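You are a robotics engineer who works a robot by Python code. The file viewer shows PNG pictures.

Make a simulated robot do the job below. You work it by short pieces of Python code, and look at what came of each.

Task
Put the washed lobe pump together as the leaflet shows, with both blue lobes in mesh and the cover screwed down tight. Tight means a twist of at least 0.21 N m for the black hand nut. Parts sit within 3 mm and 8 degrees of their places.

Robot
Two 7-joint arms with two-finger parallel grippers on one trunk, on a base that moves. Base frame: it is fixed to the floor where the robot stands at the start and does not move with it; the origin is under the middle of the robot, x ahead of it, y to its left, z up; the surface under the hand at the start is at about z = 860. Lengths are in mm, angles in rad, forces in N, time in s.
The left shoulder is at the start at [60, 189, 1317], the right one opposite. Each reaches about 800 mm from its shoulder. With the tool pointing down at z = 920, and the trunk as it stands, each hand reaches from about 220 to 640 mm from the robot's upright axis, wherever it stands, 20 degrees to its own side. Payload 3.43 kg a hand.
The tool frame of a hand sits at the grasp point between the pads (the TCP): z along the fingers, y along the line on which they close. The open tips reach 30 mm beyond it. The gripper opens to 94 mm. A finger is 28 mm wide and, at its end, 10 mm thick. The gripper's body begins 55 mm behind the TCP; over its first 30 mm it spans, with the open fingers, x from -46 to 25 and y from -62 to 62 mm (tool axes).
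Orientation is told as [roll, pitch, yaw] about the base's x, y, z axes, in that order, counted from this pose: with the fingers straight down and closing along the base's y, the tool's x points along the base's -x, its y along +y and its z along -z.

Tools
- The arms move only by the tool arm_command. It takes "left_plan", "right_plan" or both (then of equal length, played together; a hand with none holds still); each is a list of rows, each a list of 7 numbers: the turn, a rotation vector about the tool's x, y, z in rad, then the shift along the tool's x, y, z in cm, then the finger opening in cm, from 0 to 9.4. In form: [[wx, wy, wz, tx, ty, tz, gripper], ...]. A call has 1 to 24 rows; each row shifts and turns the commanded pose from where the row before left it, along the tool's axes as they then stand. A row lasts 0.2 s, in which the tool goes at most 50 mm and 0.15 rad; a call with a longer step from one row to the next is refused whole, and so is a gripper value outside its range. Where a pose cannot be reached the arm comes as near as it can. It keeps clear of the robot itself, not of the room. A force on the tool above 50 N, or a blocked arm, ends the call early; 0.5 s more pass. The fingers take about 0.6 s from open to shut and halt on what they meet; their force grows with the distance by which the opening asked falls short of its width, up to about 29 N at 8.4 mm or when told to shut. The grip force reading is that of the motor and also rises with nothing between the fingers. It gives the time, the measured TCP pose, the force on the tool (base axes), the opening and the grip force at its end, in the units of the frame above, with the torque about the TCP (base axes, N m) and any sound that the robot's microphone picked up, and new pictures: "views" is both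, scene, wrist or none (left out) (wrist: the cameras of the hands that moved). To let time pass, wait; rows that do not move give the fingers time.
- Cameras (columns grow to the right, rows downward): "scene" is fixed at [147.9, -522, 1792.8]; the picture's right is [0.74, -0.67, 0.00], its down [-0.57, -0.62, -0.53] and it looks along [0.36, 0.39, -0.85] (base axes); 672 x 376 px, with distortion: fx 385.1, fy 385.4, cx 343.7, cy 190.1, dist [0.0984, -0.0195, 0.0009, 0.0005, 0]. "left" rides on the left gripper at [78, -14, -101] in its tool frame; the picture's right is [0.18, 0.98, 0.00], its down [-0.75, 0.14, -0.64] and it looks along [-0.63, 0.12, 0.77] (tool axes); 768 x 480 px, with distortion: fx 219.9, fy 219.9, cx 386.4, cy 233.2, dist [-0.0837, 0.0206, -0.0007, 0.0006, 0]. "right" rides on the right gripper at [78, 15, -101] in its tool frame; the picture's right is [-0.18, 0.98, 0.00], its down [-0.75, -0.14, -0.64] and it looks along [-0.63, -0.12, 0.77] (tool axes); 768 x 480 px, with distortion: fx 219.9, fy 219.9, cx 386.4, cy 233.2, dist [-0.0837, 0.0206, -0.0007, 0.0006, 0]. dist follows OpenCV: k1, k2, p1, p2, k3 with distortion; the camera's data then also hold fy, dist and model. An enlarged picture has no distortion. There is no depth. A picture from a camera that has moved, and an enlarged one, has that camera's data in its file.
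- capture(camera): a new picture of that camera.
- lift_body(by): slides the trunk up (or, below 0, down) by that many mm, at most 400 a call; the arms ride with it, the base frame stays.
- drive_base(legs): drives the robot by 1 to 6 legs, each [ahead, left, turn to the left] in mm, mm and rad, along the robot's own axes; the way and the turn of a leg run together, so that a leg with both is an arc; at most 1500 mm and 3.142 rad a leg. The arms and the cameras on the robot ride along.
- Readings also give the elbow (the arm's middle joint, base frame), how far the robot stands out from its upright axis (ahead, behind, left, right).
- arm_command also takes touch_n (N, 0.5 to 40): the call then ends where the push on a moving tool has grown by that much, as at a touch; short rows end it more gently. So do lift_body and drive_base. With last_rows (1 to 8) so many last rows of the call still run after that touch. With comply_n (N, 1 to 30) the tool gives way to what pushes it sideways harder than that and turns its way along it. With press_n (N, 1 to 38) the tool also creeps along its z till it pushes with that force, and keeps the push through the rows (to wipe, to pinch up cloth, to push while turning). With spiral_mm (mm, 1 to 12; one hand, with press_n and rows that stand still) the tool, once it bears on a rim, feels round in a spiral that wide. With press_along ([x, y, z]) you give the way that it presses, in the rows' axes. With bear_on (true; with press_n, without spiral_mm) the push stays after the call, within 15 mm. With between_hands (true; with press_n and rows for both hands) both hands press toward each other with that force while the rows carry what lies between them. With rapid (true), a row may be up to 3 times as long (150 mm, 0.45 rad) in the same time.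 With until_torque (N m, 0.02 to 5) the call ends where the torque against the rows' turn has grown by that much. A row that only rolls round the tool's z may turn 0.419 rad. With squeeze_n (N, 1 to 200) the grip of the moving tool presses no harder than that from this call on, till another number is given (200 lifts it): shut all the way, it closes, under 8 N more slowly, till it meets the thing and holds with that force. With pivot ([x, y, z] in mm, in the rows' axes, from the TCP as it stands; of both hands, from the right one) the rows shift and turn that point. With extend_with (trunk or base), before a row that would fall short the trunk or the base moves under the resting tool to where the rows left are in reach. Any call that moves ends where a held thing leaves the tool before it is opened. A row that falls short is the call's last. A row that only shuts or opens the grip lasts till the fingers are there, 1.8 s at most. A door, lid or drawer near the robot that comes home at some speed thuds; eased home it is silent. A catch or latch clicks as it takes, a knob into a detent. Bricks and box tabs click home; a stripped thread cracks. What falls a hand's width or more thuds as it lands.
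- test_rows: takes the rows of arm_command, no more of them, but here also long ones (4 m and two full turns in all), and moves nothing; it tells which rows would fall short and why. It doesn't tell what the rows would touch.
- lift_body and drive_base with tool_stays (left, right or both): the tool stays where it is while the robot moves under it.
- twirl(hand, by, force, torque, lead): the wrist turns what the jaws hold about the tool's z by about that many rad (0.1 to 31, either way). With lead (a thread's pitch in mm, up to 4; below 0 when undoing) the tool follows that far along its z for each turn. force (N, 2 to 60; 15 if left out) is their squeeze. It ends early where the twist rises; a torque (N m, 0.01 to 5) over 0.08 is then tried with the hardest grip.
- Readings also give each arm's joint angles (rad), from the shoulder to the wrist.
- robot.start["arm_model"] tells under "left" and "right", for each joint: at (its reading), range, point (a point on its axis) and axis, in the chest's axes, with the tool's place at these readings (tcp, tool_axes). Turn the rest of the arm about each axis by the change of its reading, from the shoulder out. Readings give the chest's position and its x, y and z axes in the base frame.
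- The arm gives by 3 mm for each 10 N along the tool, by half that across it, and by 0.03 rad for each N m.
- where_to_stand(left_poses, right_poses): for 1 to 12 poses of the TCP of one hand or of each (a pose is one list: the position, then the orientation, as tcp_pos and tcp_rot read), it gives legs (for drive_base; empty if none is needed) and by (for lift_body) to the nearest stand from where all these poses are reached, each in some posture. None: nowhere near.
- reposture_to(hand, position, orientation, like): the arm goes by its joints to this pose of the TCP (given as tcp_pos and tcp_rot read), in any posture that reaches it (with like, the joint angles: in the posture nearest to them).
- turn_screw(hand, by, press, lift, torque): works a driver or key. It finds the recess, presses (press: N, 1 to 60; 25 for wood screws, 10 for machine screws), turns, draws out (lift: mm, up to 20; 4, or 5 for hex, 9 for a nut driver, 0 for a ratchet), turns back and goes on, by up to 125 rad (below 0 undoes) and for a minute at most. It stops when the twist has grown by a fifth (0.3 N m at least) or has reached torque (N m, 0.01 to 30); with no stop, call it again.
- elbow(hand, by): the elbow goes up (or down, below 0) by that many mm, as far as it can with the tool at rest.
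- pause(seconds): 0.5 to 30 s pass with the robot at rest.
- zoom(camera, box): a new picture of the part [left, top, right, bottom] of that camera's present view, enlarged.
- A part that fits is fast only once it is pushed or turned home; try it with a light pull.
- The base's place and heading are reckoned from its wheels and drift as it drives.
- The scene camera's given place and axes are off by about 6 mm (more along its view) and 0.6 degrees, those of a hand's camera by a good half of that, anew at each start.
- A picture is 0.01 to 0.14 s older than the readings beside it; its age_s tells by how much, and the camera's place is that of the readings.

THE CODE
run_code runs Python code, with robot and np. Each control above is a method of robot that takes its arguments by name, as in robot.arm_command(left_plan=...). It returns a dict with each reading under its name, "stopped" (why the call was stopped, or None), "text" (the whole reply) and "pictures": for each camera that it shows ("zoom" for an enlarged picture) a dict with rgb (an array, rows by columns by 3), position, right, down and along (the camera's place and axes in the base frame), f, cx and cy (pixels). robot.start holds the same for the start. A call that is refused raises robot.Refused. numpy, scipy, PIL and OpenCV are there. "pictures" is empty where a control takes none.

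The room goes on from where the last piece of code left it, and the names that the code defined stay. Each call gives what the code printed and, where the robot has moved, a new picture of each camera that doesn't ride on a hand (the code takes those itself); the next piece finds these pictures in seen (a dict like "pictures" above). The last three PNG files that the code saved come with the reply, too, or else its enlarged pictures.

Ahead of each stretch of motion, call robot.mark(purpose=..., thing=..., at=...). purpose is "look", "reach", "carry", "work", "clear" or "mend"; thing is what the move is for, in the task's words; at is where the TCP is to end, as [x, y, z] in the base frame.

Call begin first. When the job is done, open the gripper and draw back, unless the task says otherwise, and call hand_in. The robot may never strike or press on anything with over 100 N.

Request:
begin()

```text
The code runs in /workdir/runs/start0.
time_s: 0.0
left_tcp_pos: [389.0, 141.1, 1159.1]
left_tcp_rot: [0.0, 0.001, 0.001]
left_wrist_force: [-0.8, -0.9, 0.3]
left_ft_torque: [-0.01, -0.01, -0.01]
left_opening: 94.1
left_grasp_force: 0.1
left_joint angles: [-0.14, 0.271, 0.346, 1.988, 0.002, 0.536, 0.138]
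left_elbow: [221.4, 166.3, 1577.7]
right_tcp_pos: [318.2, -146.9, 1209.7]
right_tcp_rot: [0.002, 0.001, 0.001]
right_wrist_force: [0.5, 0.2, 0.4]
right_ft_torque: [-0.02, 0.03, -0.02]
right_opening: 93.6
right_grasp_force: 0.1
right_joint angles: [-0.161, 0.037, 0.218, 2.292, 0.0, 0.595, 0.161]
right_elbow: [140.1, -175.8, 1621.1]
trunk travel left (down, up): [-889.0, 101.0]
robot x, y, heading: [0.9, 0.6, -0.001]
stands out: [436.0, 230.0, 263.0, 264.0]
chest position: [1.2, -0.7, 1316.3]
chest axes: [[1.0, 0.0, -0.0011], [0.0, 1.0, 0.0], [0.0011, 0.0, 1.0]]
at 0 s; pictures: scene
```

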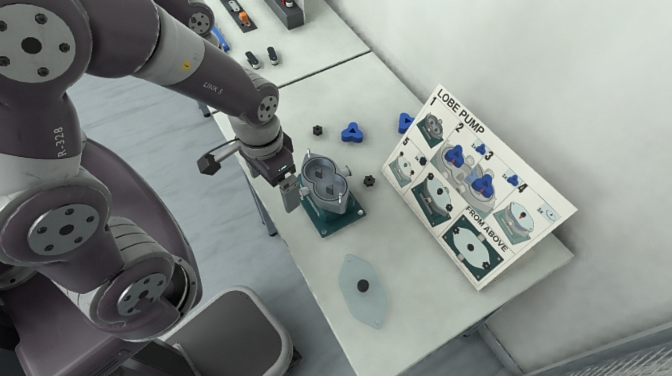

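```python
from PIL import Image
import cv2, json
def sv(p,name):
    Image.fromarray(p['rgb']).save(name)
print(robot.start.keys())
r=robot.zoom(camera='scene',box=[375,75,590,300]); sv(r['pictures']['zoom'],'leaf.png'); print(r['text'])
r=robot.zoom(camera='scene',box=[280,105,420,245]); sv(r['pictures']['zoom'],'parts.png')
print({k:(v if k!='rgb' else v.shape) for k,v in r['pictures']['zoom'].items()})
```

```text
dict_keys(['stopped', 'text', 'time_s', 'left_tcp_pos', 'left_tcp_rot', 'left_wrist_force', 'left_ft_torque', 'left_opening', 'left_grasp_force', 'left_joint angles', 'left_elbow', 'right_tcp_pos', 'right_tcp_rot', 'right_wrist_force', 'right_ft_torque', 'right_opening', 'right_grasp_force', 'right_joint angles', 'right_elbow', 'trunk travel left (down, up)', 'robot x, y, heading', 'stands out', 'chest position', 'chest axes', 'pictures', 'arm_model'])
1.69 times; it has an f, cx and cy of its own
{'position': array([ 147.9, -522. , 1792.8]), 'right': array([ 0.738 , -0.6748,  0.    ]), 'down': array([-0.5707, -0.624 , -0.5338]), 'along': array([ 0.3602,  0.3939, -0.8456]), 'f': 1043.2, 'cx': 319.0, 'cy': 229.2, 'age_s': 0.096, 'rgb': (378, 672, 3)}
at 0 s; pictures: leaf.png, parts.png
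```

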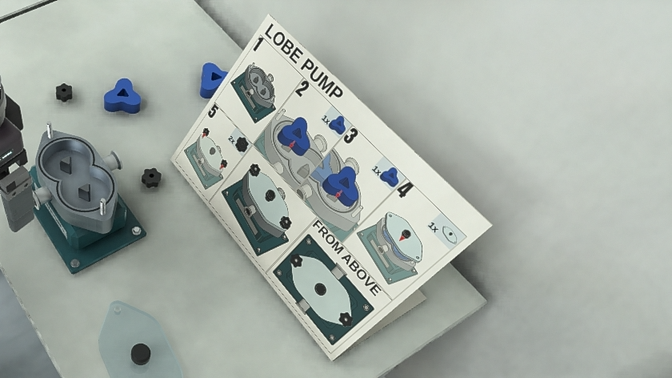

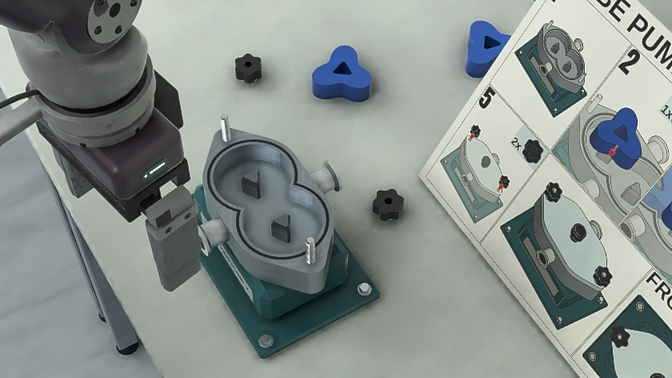

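```python
r=robot.zoom(camera='scene',box=[410,100,520,220]); sv(r['pictures']['zoom'],'leaf1.png'); print(r['text'])
for c in ['left','right']:
    r=robot.capture(camera=c); sv(r['pictures'][c],c+'.png'); print({k:(v if k!='rgb' else v.shape) for k,v in r['pictures'][c].items()})
print(robot.start['arm_model'])
```

```text
3.17 times; it has an f, cx and cy of its own
{'position': array([ 312.1,  127.8, 1259.1]), 'right': array([-1.845e-01,  9.828e-01,  3.000e-04]), 'down': array([0.7539, 0.1414, 0.6416]), 'along': array([ 0.6306,  0.1186, -0.767 ]), 'f': 219.9, 'cx': 386.4, 'cy': 233.2, 'fy': 219.9, 'dist': array([-0.0837,  0.0206, -0.0007,  0.0006,  0.    ]), 'model': 'radial', 'age_s': 0.037, 'rgb': (480, 768, 3)}
{'position': array([ 240.7, -133.3, 1312.1]), 'right': array([ 1.822e-01,  9.833e-01, -4.000e-04]), 'down': array([ 0.7543, -0.1395,  0.6415]), 'along': array([ 0.6307, -0.1173, -0.7671]), 'f': 219.9, 'cx': 386.4, 'cy': 233.2, 'fy': 219.9, 'dist': array([-0.0837,  0.0206, -0.0007,  0.0006,  0.    ]), 'model': 'radial', 'age_s': 0.038, 'rgb': (480, 768, 3)}
{'left': {'at': [-0.1391, 0.27, 0.34627, 1.9888, 0.00122, 0.53547, 0.13806], 'range': [[-2.25147, 2.25147], [-0.31416, 2.70526], [-0.45379, 1.65806], [0.03491, 2.56563], [-2.86234, 2.86234], [-2.00713, 0.95993], [-3.00197, 3.00197]], 'point': [[58.7, 188.9, -99.5], [58.6, 188.9, 0.5], [100.3, 183.0, 153.5], [219.1, 166.4, 263.2], [292.5, 156.1, 206.6], [385.8, 143.0, 48.6], [386.0, 143.0, -21.4]], 'axis': [[-0.0011, 0.0, 1.0], [0.1387, 0.9903, 0.0001], [0.1387, 0.9903, 0.0001], [0.1387, 0.9903, 0.0001], [-0.5072, 0.0709, 0.8589], [0.1377, 0.9905, -0.0005], [-0.0021, 0.0008, 1.0]], 'slides': [False, False, False, False, False, False, False], 'tcp': [386.2, 142.9, -156.4], 'tool_axes': [[-1.0, 0.0002, -0.0021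], [0.0002, 1.0, -0.0008], [0.0021, -0.0008, -1.0]]}, 'right': {'at': [-0.1604, 0.03648, 0.21869, 2.29074, 0.0, 0.59568, 0.1604], 'range': [[-2.25147, 2.25147], [-0.31416, 2.70526], [-0.45379, 1.65806], [0.03491, 2.56563], [-2.86234, 2.86234], [-2.00713, 0.95993], [-3.00197, 3.00197]], 'point': [[58.7, -188.8, -99.5], [58.6, -188.8, 0.5], [64.1, -187.9, 159.1], [136.6, -176.1, 304.1], [212.9, -163.7, 252.0], [315.0, -147.3, 99.9], [315.1, -147.3, 29.9]], 'axis': [[0.0011, 0.0, -1.0], [-0.1598, 0.9872, -0.0002], [-0.1598, 0.9872, -0.0002], [-0.1598, 0.9872, -0.0002], [0.5548, 0.0896, -0.8271], [-0.1598, 0.9872, -0.0002], [0.0011, 0.0, -1.0]], 'slides': [False, False, False, False, False, False, False], 'tcp': [315.2, -147.3, -105.1], 'tool_axes': [[-1.0, 0.0, -0.0011], [0.0, 1.0, 0.0], [0.0011, 0.0, -1.0]]}}
at 0 s; pictures: leaf1.png, left.png, right.png
```

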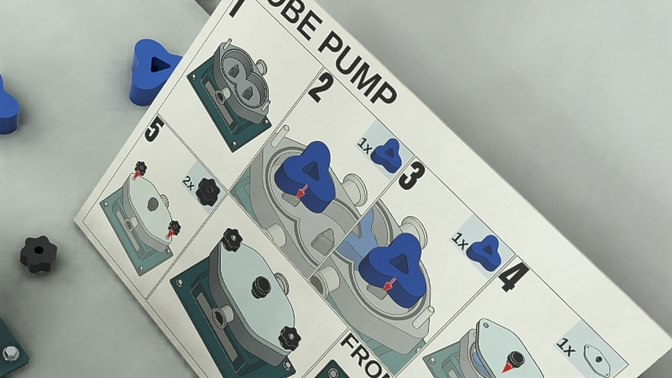

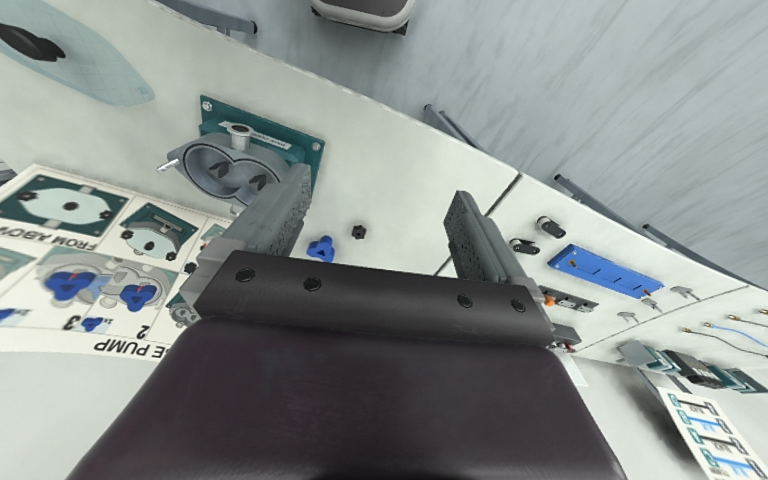

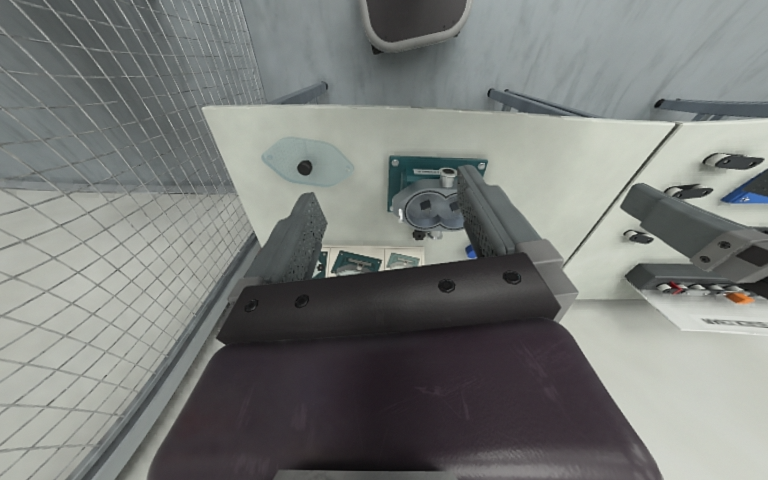

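```python
P={}
def zm(cam,box,name,up=1):
    r=robot.zoom(camera=cam,box=box); p=r['pictures']['zoom']; P[name]=p
    im=Image.fromarray(p['rgb'])
    if up!=1: im=im.resize((im.width*up,im.height*up),Image.LANCZOS)
    im.save(name+'.png'); print(name,r['text'],p['rgb'].shape,p['f'],p['cx'],p['cy'])
    return p
zm('scene',[290,145,360,215],'s_pump',2)
zm('left',[150,110,300,210],'l_pump',2)
zm('right',[370,160,500,245],'r_pump',2)
```

```text
s_pump 5.41 times; it has an f, cx and cy of its own (378, 672, 3) 2082.9 436.9 243.2
l_pump 4.34 times; it has an f, cx and cy of its own (480, 768, 3) 953.3 1134.1 581.8
r_pump 5.48 times; it has an f, cx and cy of its own (480, 768, 3) 1205.4 108.7 413.3
at 0 s; pictures: s_pump.png, l_pump.png, r_pump.png
```

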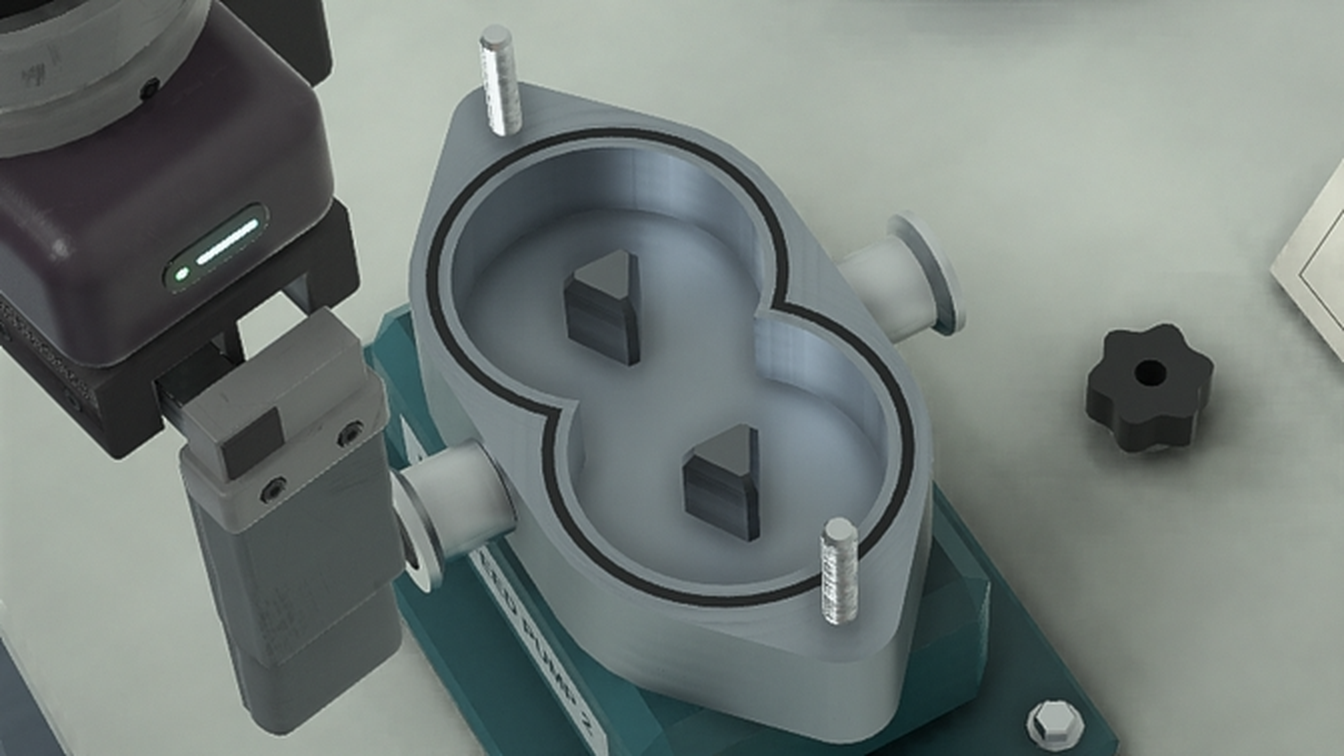

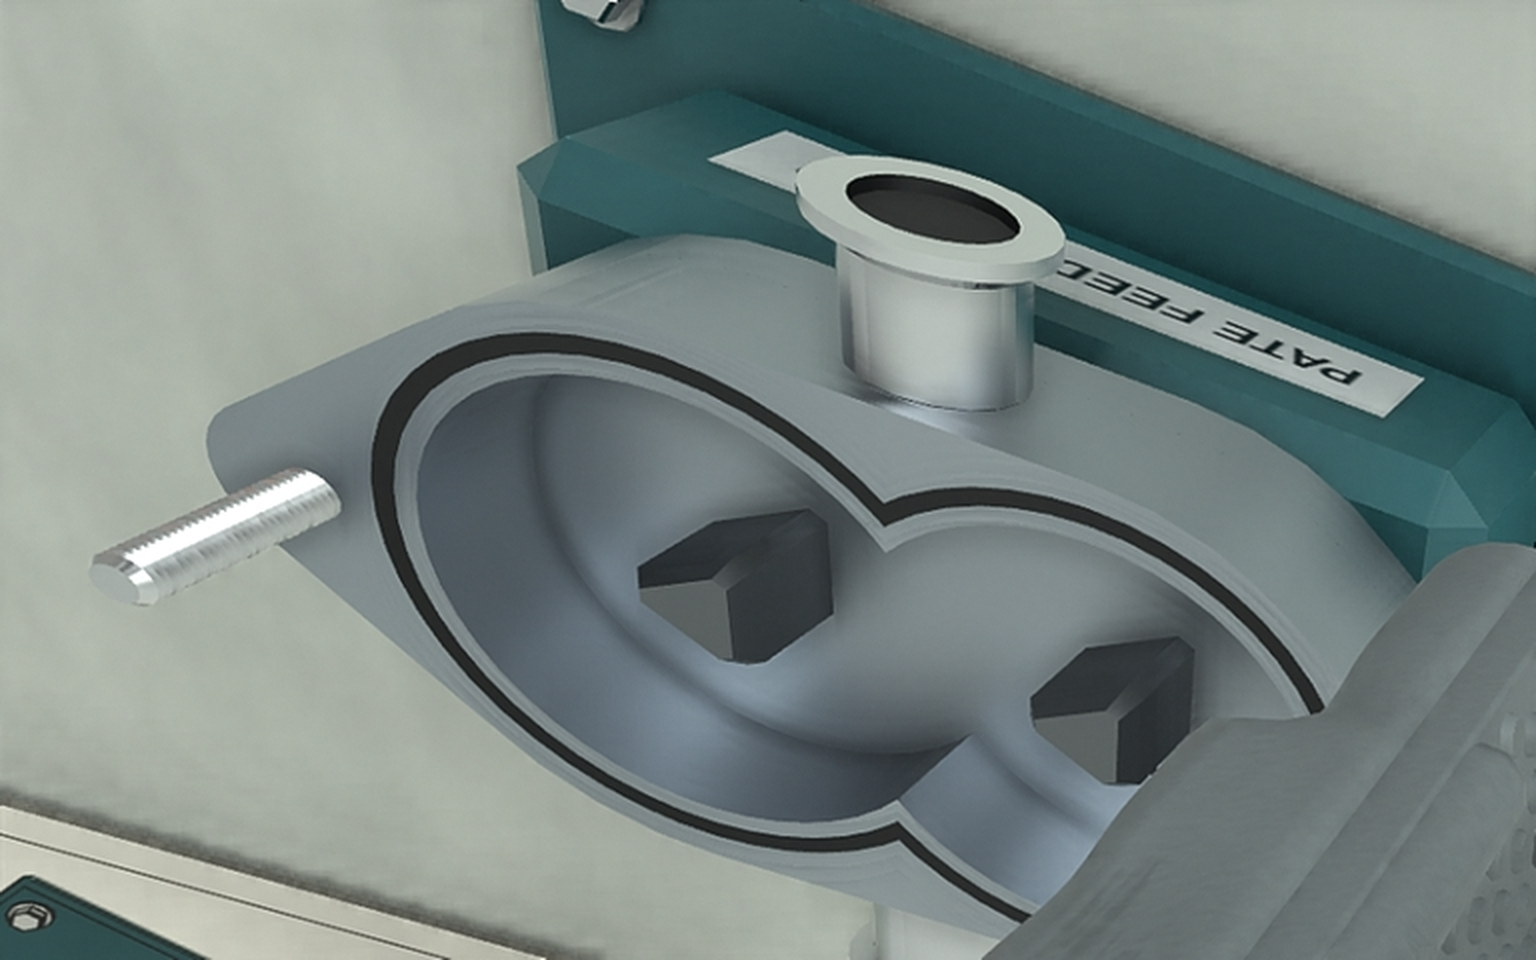

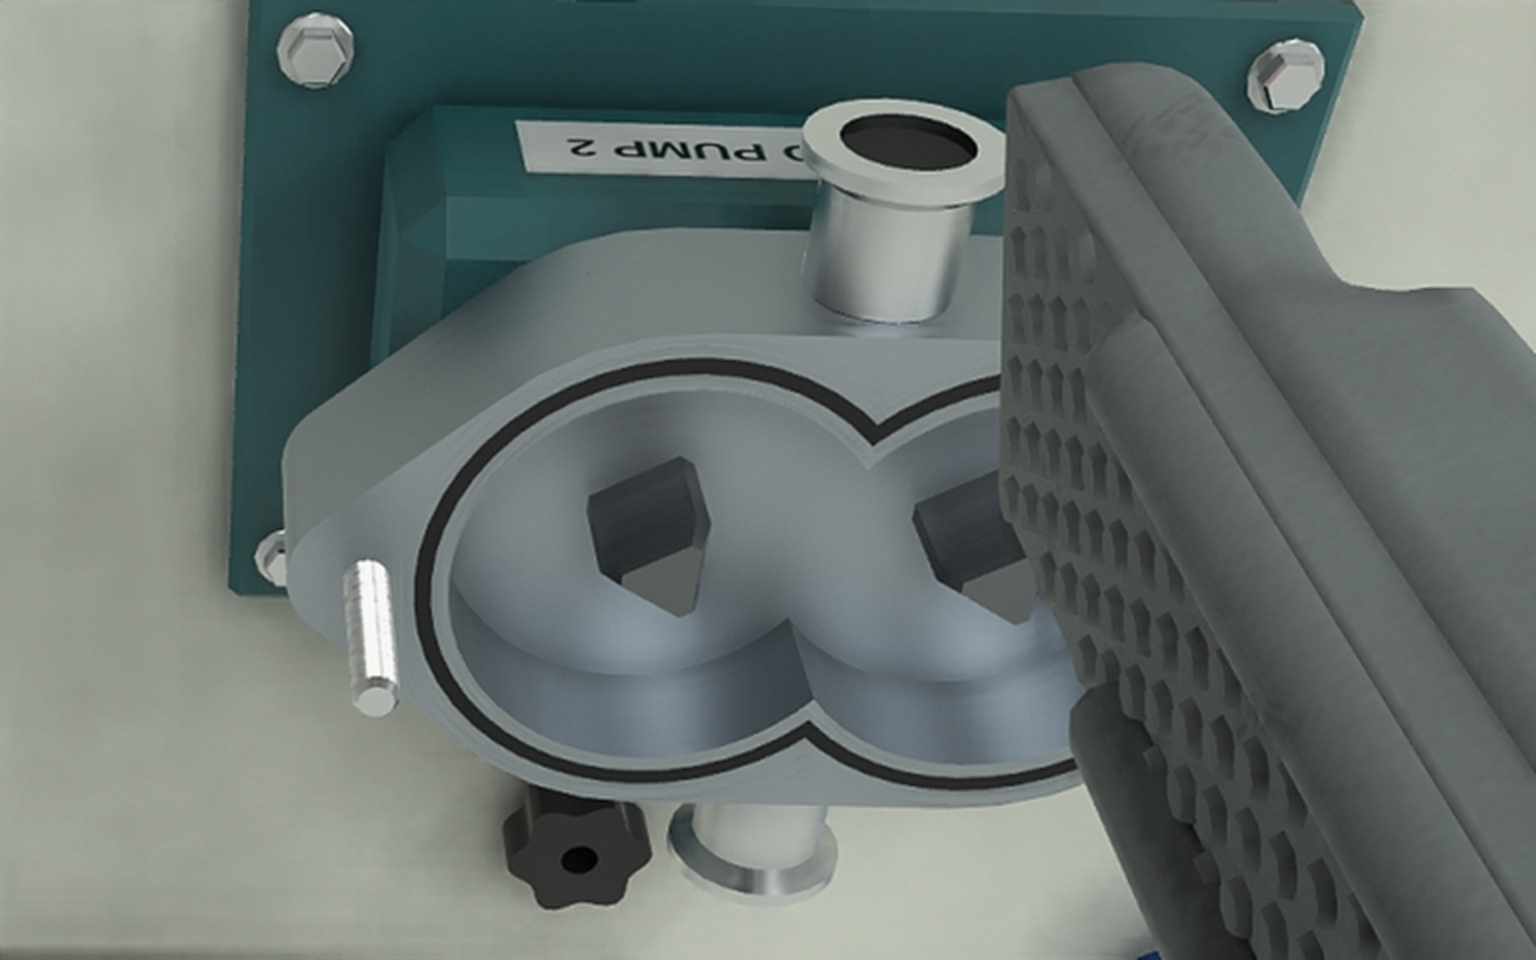

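```python
zm('scene',[305,105,425,155],'s_lobes',2)
zm('left',[290,210,390,275],'l_lobes',2)
zm('scene',[325,250,400,335],'s_cover',2)
```

```text
s_lobes 5.62 times; it has an f, cx and cy of its own (378, 672, 3) 2166.1 217.2 524.9
l_lobes 7.25 times; it has an f, cx and cy of its own (480, 768, 3) 1593.2 727.1 171.1
s_cover 4.54 times; it has an f, cx and cy of its own (378, 672, 3) 1749.0 251.0 -270.7
at 0 s; pictures: s_lobes.png, l_lobes.png, s_cover.png
```

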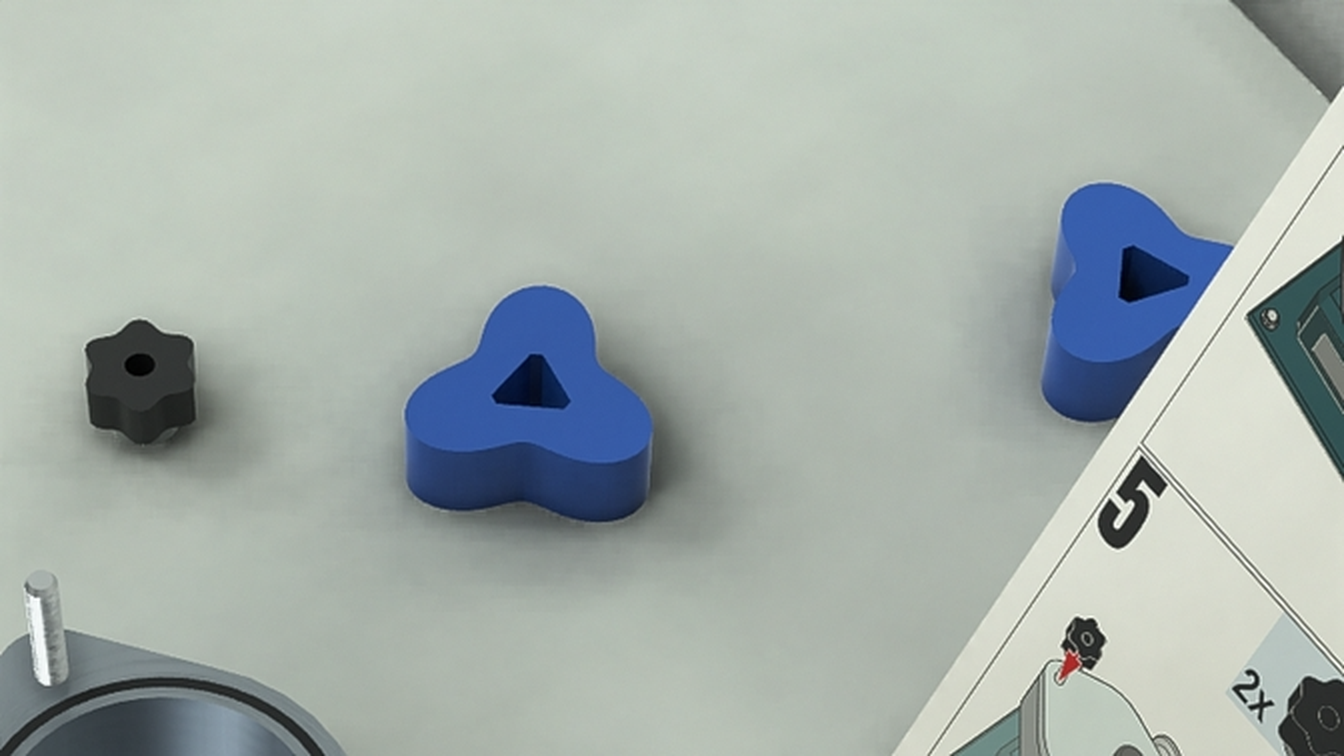

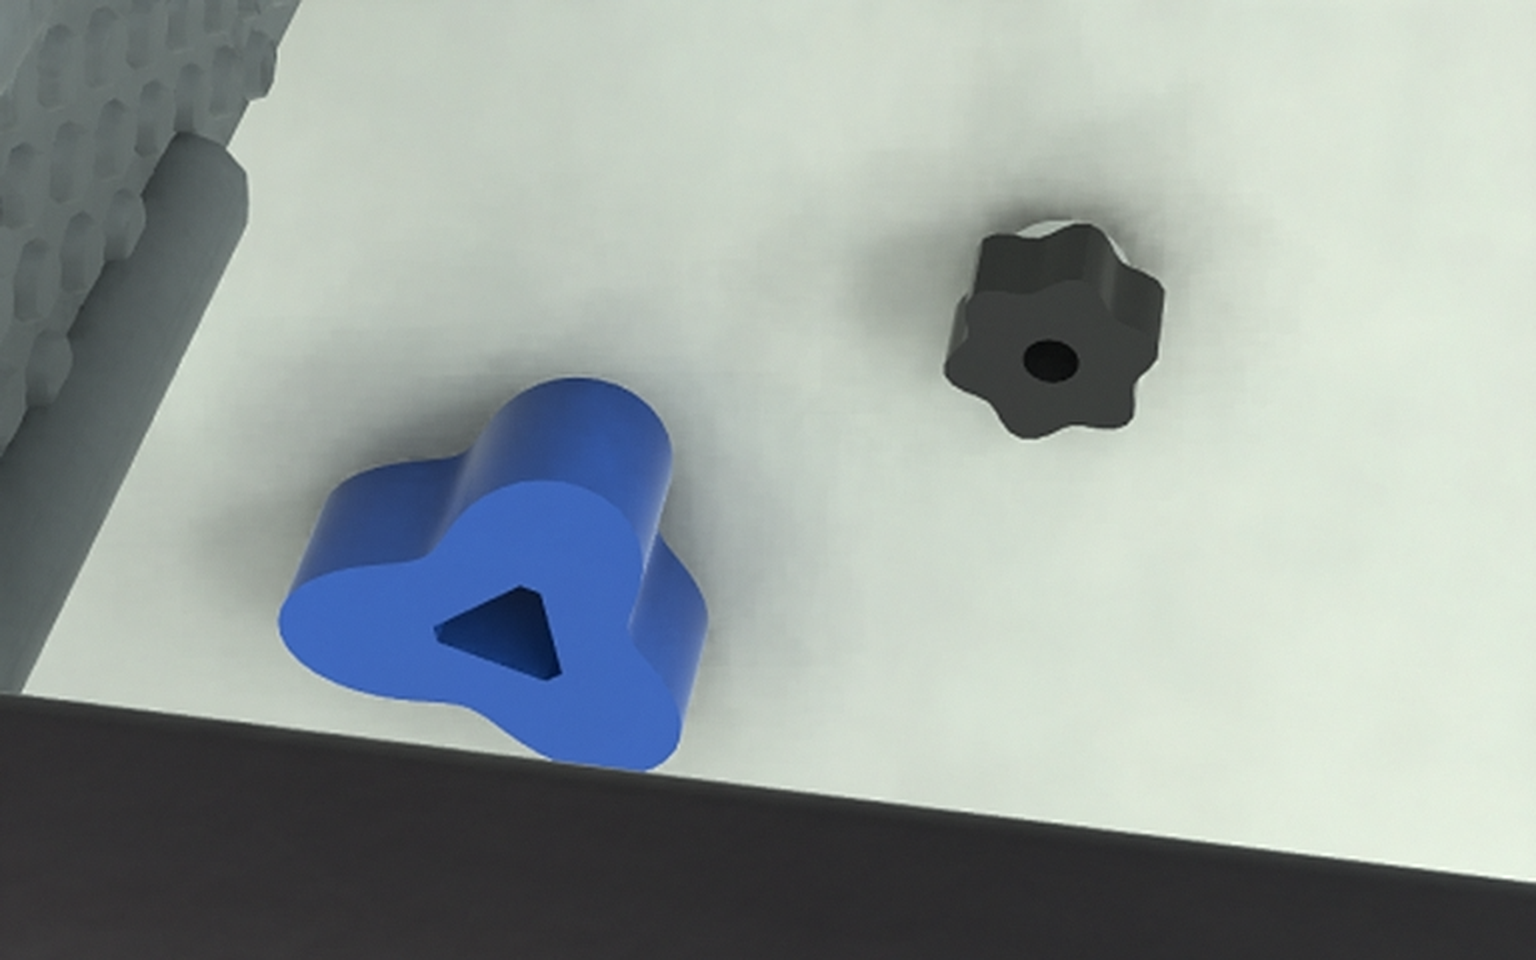

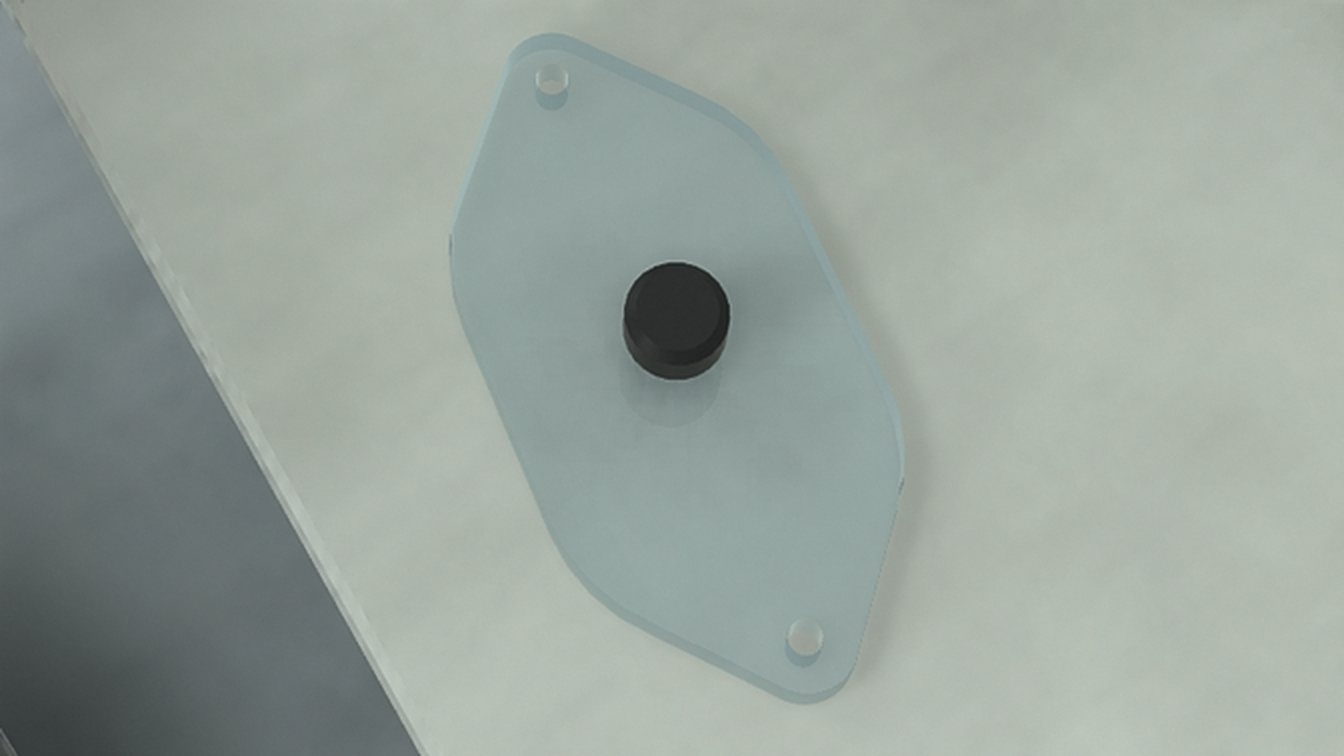

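```python
zm('right',[250,125,365,200],'r_cover',2)
zm('left',[0,160,230,360],'l_leaf',2)
Image.open('l_leaf.png').rotate(180).save('l_leaf.png')
zm('scene',[430,170,580,295],'s_leaf2',2)
```

```text
r_cover 5.97 times; it has an f, cx and cy of its own (480, 768, 3) 1313.1 876.0 678.4
l_leaf 2.19 times; it has an f, cx and cy of its own (480, 768, 3) 481.9 1008.0 174.8
s_leaf2 3.06 times; it has an f, cx and cy of its own (378, 672, 3) 1177.3 -143.8 61.0
at 0 s; pictures: r_cover.png, l_leaf.png, s_leaf2.png
```

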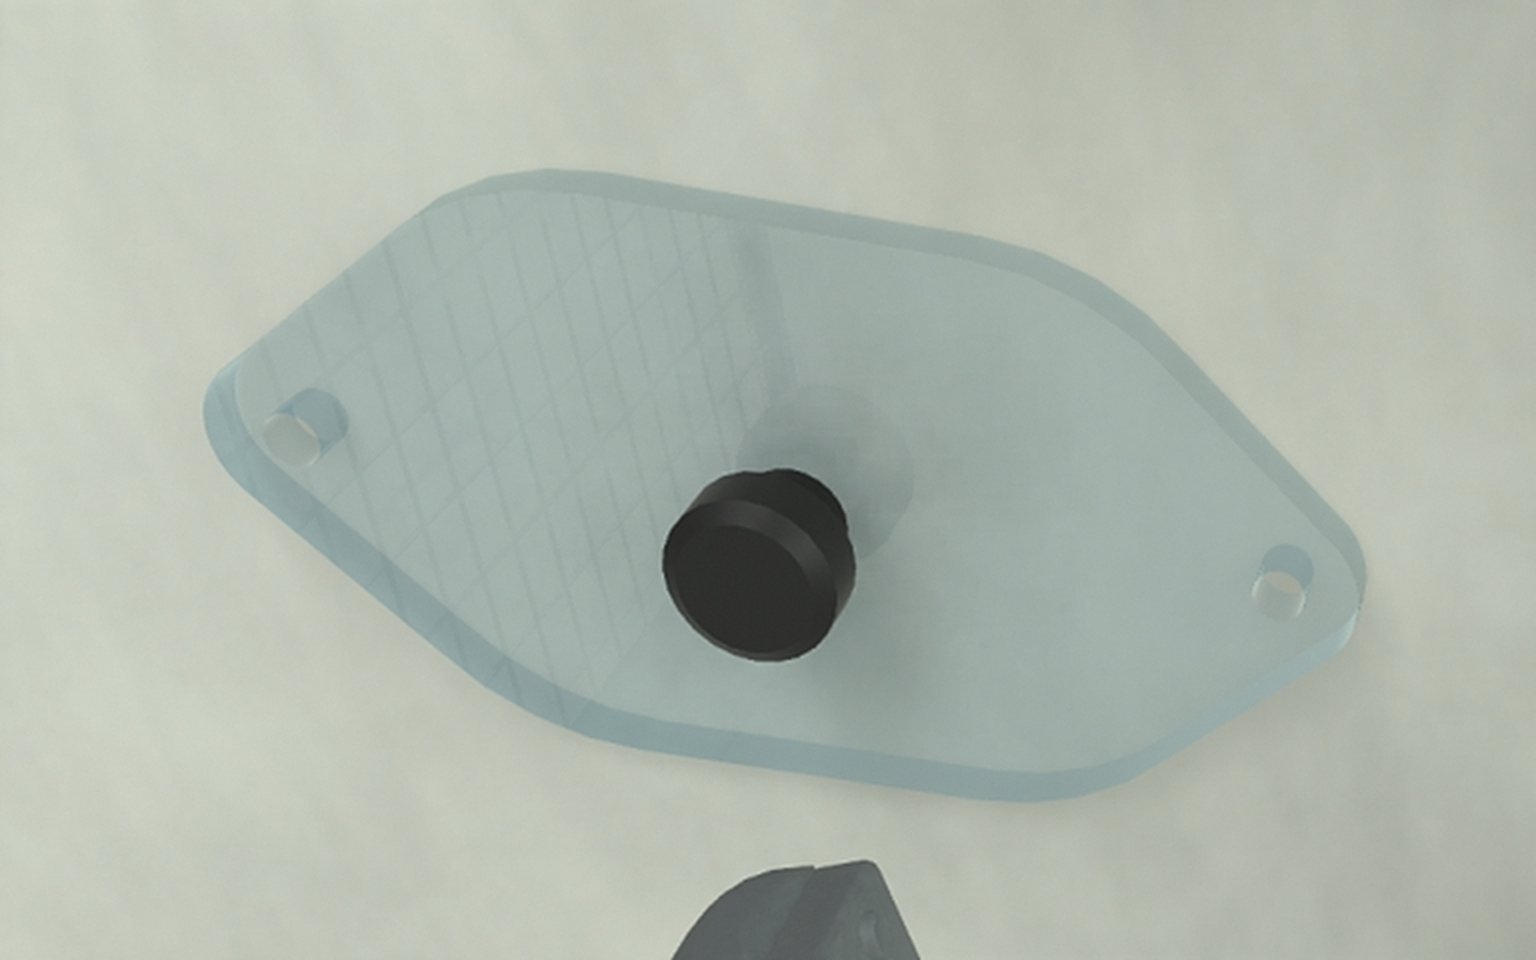

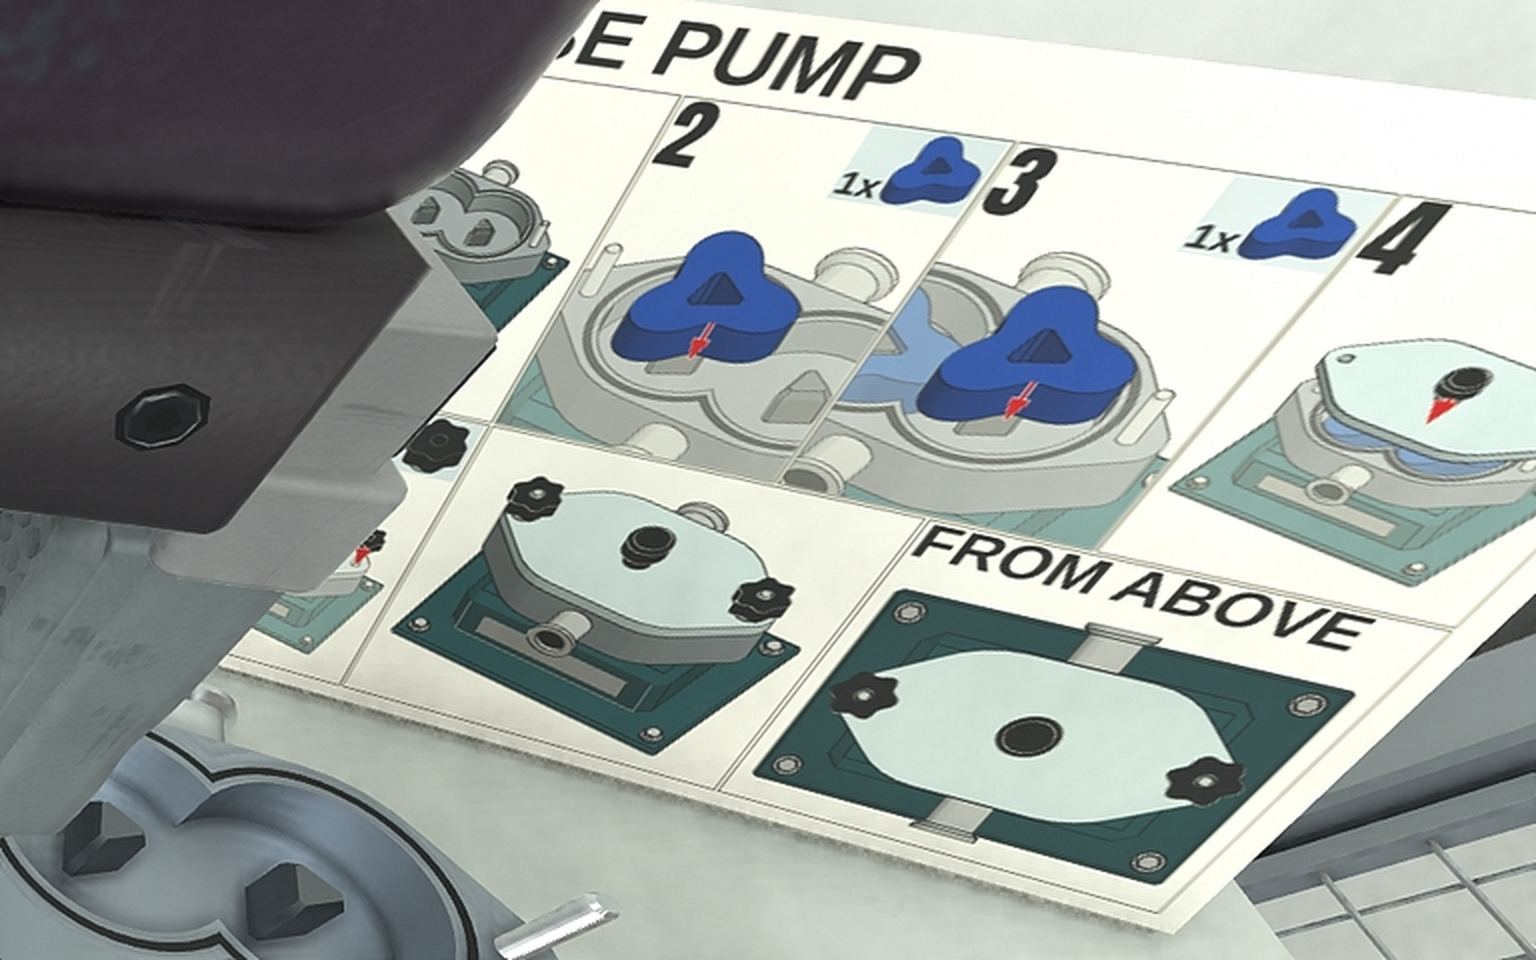

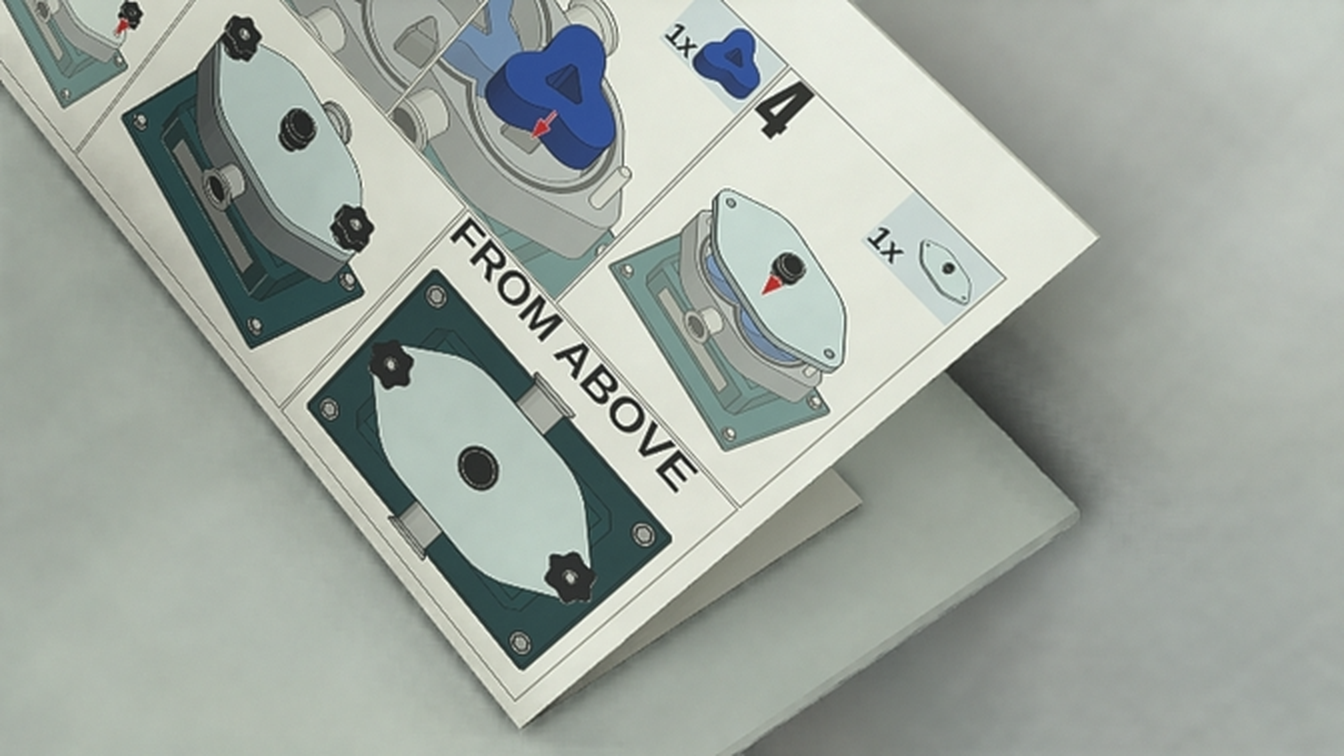

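```python
np.set_printoptions(precision=2,suppress=True,linewidth=150)
def ray(p,uv,s=2):
    if isinstance(p,str): p=P[p]
    u=(uv[0]+.5)/s-.5; v=(uv[1]+.5)/s-.5
    d=np.array(p['along'])+np.array(p['right'])*(u-p['cx'])/p['f']+np.array(p['down'])*(v-p['cy'])/p['f']
    return np.array(p['position'],float),d/np.linalg.norm(d)
def tri(obs,s=2):
    A=np.zeros((3,3));b=np.zeros(3);rs=[ray(n,uv,s) for n,uv in obs]
    for o,d in rs:
        M=np.eye(3)-np.outer(d,d);A+=M;b+=M@o
    x=np.linalg.solve(A,b)
    return x,np.array([np.linalg.norm(np.cross(x-o,d)) for o,d in rs])
def onz(p,uv,z,s=2):
    o,d=ray(p,uv,s); return o+d*(z-o[2])/d[2]
def proj(p,X,s=2):
    if isinstance(p,str): p=P[p]
    q=np.array(X,float)-p['position']; z=q@p['along']
    return np.stack([((q@p['right'])/z*p['f']+p['cx']+.5)*s-.5,((q@p['down'])/z*p['f']+p['cy']+.5)*s-.5],-1)
F={'studRtop':[('s_pump',(839,530)),('l_pump',(112,582)),('r_pump',(375,701))],
'studRbase':[('s_pump',(842,612)),('l_pump',(313,492)),('r_pump',(366,577))],
'cuspN':[('s_pump',(578,402)),('l_pump',(886,551)),('r_pump',(868,469))],
'cuspF':[('s_pump',(756,318)),('l_pump',(898,799)),('r_pump',(813,699))],
'oN':[('s_pump',(562,409)),('l_pump',(885,527)),('r_pump',(873,447))],
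'oF':[('s_pump',(772,310)),('l_pump',(898,821)),('r_pump',(809,720))],
'floorF':[('s_pump',(757,377)),('l_pump',(969,735)),('r_pump',(790,619))],
'nutR':[('s_pump',(1150,372)),('r_pump',(579,859))],
'nutL':[('s_lobes',(139,364)),('l_lobes',(1051,360))],
'lobeA':[('s_lobes',(533,387)),('l_lobes',(507,633))],
'knob':[('s_cover',(677,309)),('r_cover',(745,588))],
'holeL':[('s_cover',(551,79)),('r_cover',(1278,596))],
'holeR':[('s_cover',(805,636)),('r_cover',(291,439))],
'shaftR':[('s_pump',(729,452)),('l_pump',(697,607)),('r_pump',(667,581))],
'shaftL':[('s_pump',(609,274)),('l_pump',(1085,733))],
'bolt':[('s_pump',(1054,719)),('r_pump',(285,563))],
}
for k,o in F.items():
    print(k,*tri(o), tri(o[1:])[0] if len(o)==3 else '')
```

```text
studRtop [ 475.9  -152.66  997.61] [2.98 1.32 1.93] [ 476.07 -151.22  999.71]
studRbase [ 476.43 -152.76  961.23] [3.16 1.6  2.05] [ 476.38 -151.05  964.  ]
cuspN [469.28 -66.78 962.02] [3.81 1.85 2.33] [469.61 -65.43 964.82]
cuspF [516.71 -77.07 961.81] [3.62 1.73 2.22] [516.7  -75.67 964.49]
oN [465.11 -65.85 962.08] [3.75 1.85 2.26] [465.51 -64.55 964.77]
oF [521.08 -78.01 962.14] [3.72 1.76 2.28] [521.05 -76.57 964.87]
floorF [516.36 -77.15 937.44] [4.16 2.32 2.44] [516.2  -75.5  940.87]
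nutR [ 615.04 -118.92  883.65] [2.61 2.61] 
nutL [629.52 123.93 884.94] [4.06 4.06] 
lobeA [702.06  42.69 887.79] [3.83 3.83] 
knob [ 386.61 -330.22  897.6 ] [1.53 1.53] 
holeL [ 414.91 -252.03  868.38] [2.19 2.19] 
holeR [ 358.27 -408.68  868.64] [1.2 1.2] 
shaftR [ 486.83 -101.16  960.19] [3.38 1.17 2.43] [486.84 -99.69 962.92]
shaftL [498.54 -43.89 959.59] [1.92 1.92] 
bolt [ 529.15 -173.39  871.72] [2.25 2.25]
at 0 s; pictures: none, as the robot has not moved
```

```python
def rect(p,c,z,half=60,res=8,grid=10):
    # top-down view: up = +x, left = +y
    if isinstance(p,str): p=P[p]
    n=int(2*half*res)
    ii,jj=np.mgrid[0:n,0:n]
    X=np.stack([c[0]+half-(ii+.5)/res,c[1]+half-(jj+.5)/res,np.full(ii.shape,float(z))],-1)
    uv=proj(p,X,1).astype(np.float32)
    im=cv2.remap(p['rgb'],uv[...,0],uv[...,1],cv2.INTER_CUBIC)
    if grid:
        ov=im.copy()
        for g in np.arange(-(half//grid)*grid,half+1,grid):
            k=int((half+g)*res); col=(255,0,0) if g==0 else (255,255,0)
            cv2.line(ov,(k,0),(k,n),col,1);cv2.line(ov,(0,k),(n,k),col,1)
        im=cv2.addWeighted(im,.7,ov,.3,0)
    return im
A=onz('s_lobes',(533,387),884);B=onz('s_lobes',(1146,275),884);print(A,B)
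A2=onz('l_lobes',(507,633),884);print(A2)
Image.fromarray(np.hstack([rect('s_lobes',A,884,50,5),rect('l_lobes',A2,884,50,5),rect('s_lobes',B,884,50,5)])).save('r1.png')
c=(onz('s_pump',(562,409),962)+onz('s_pump',(772,310),962))/2;print(c)
Image.fromarray(rect('s_pump',c,962,100,6)).save('r2.png')
p=zm('scene',[180,40,620,376],'s_all',2)
```

```text
[700.28  42.12 884.  ] [854.85 -43.64 884.  ]
[711.3   42.67 884.  ]
[489.67 -74.66 962.  ]
s_all 1.15 times; it has an f, cx and cy of its own (378, 672, 3) 441.9 289.6 169.4
at 0 s; pictures: r1.png, r2.png, s_all.png
```

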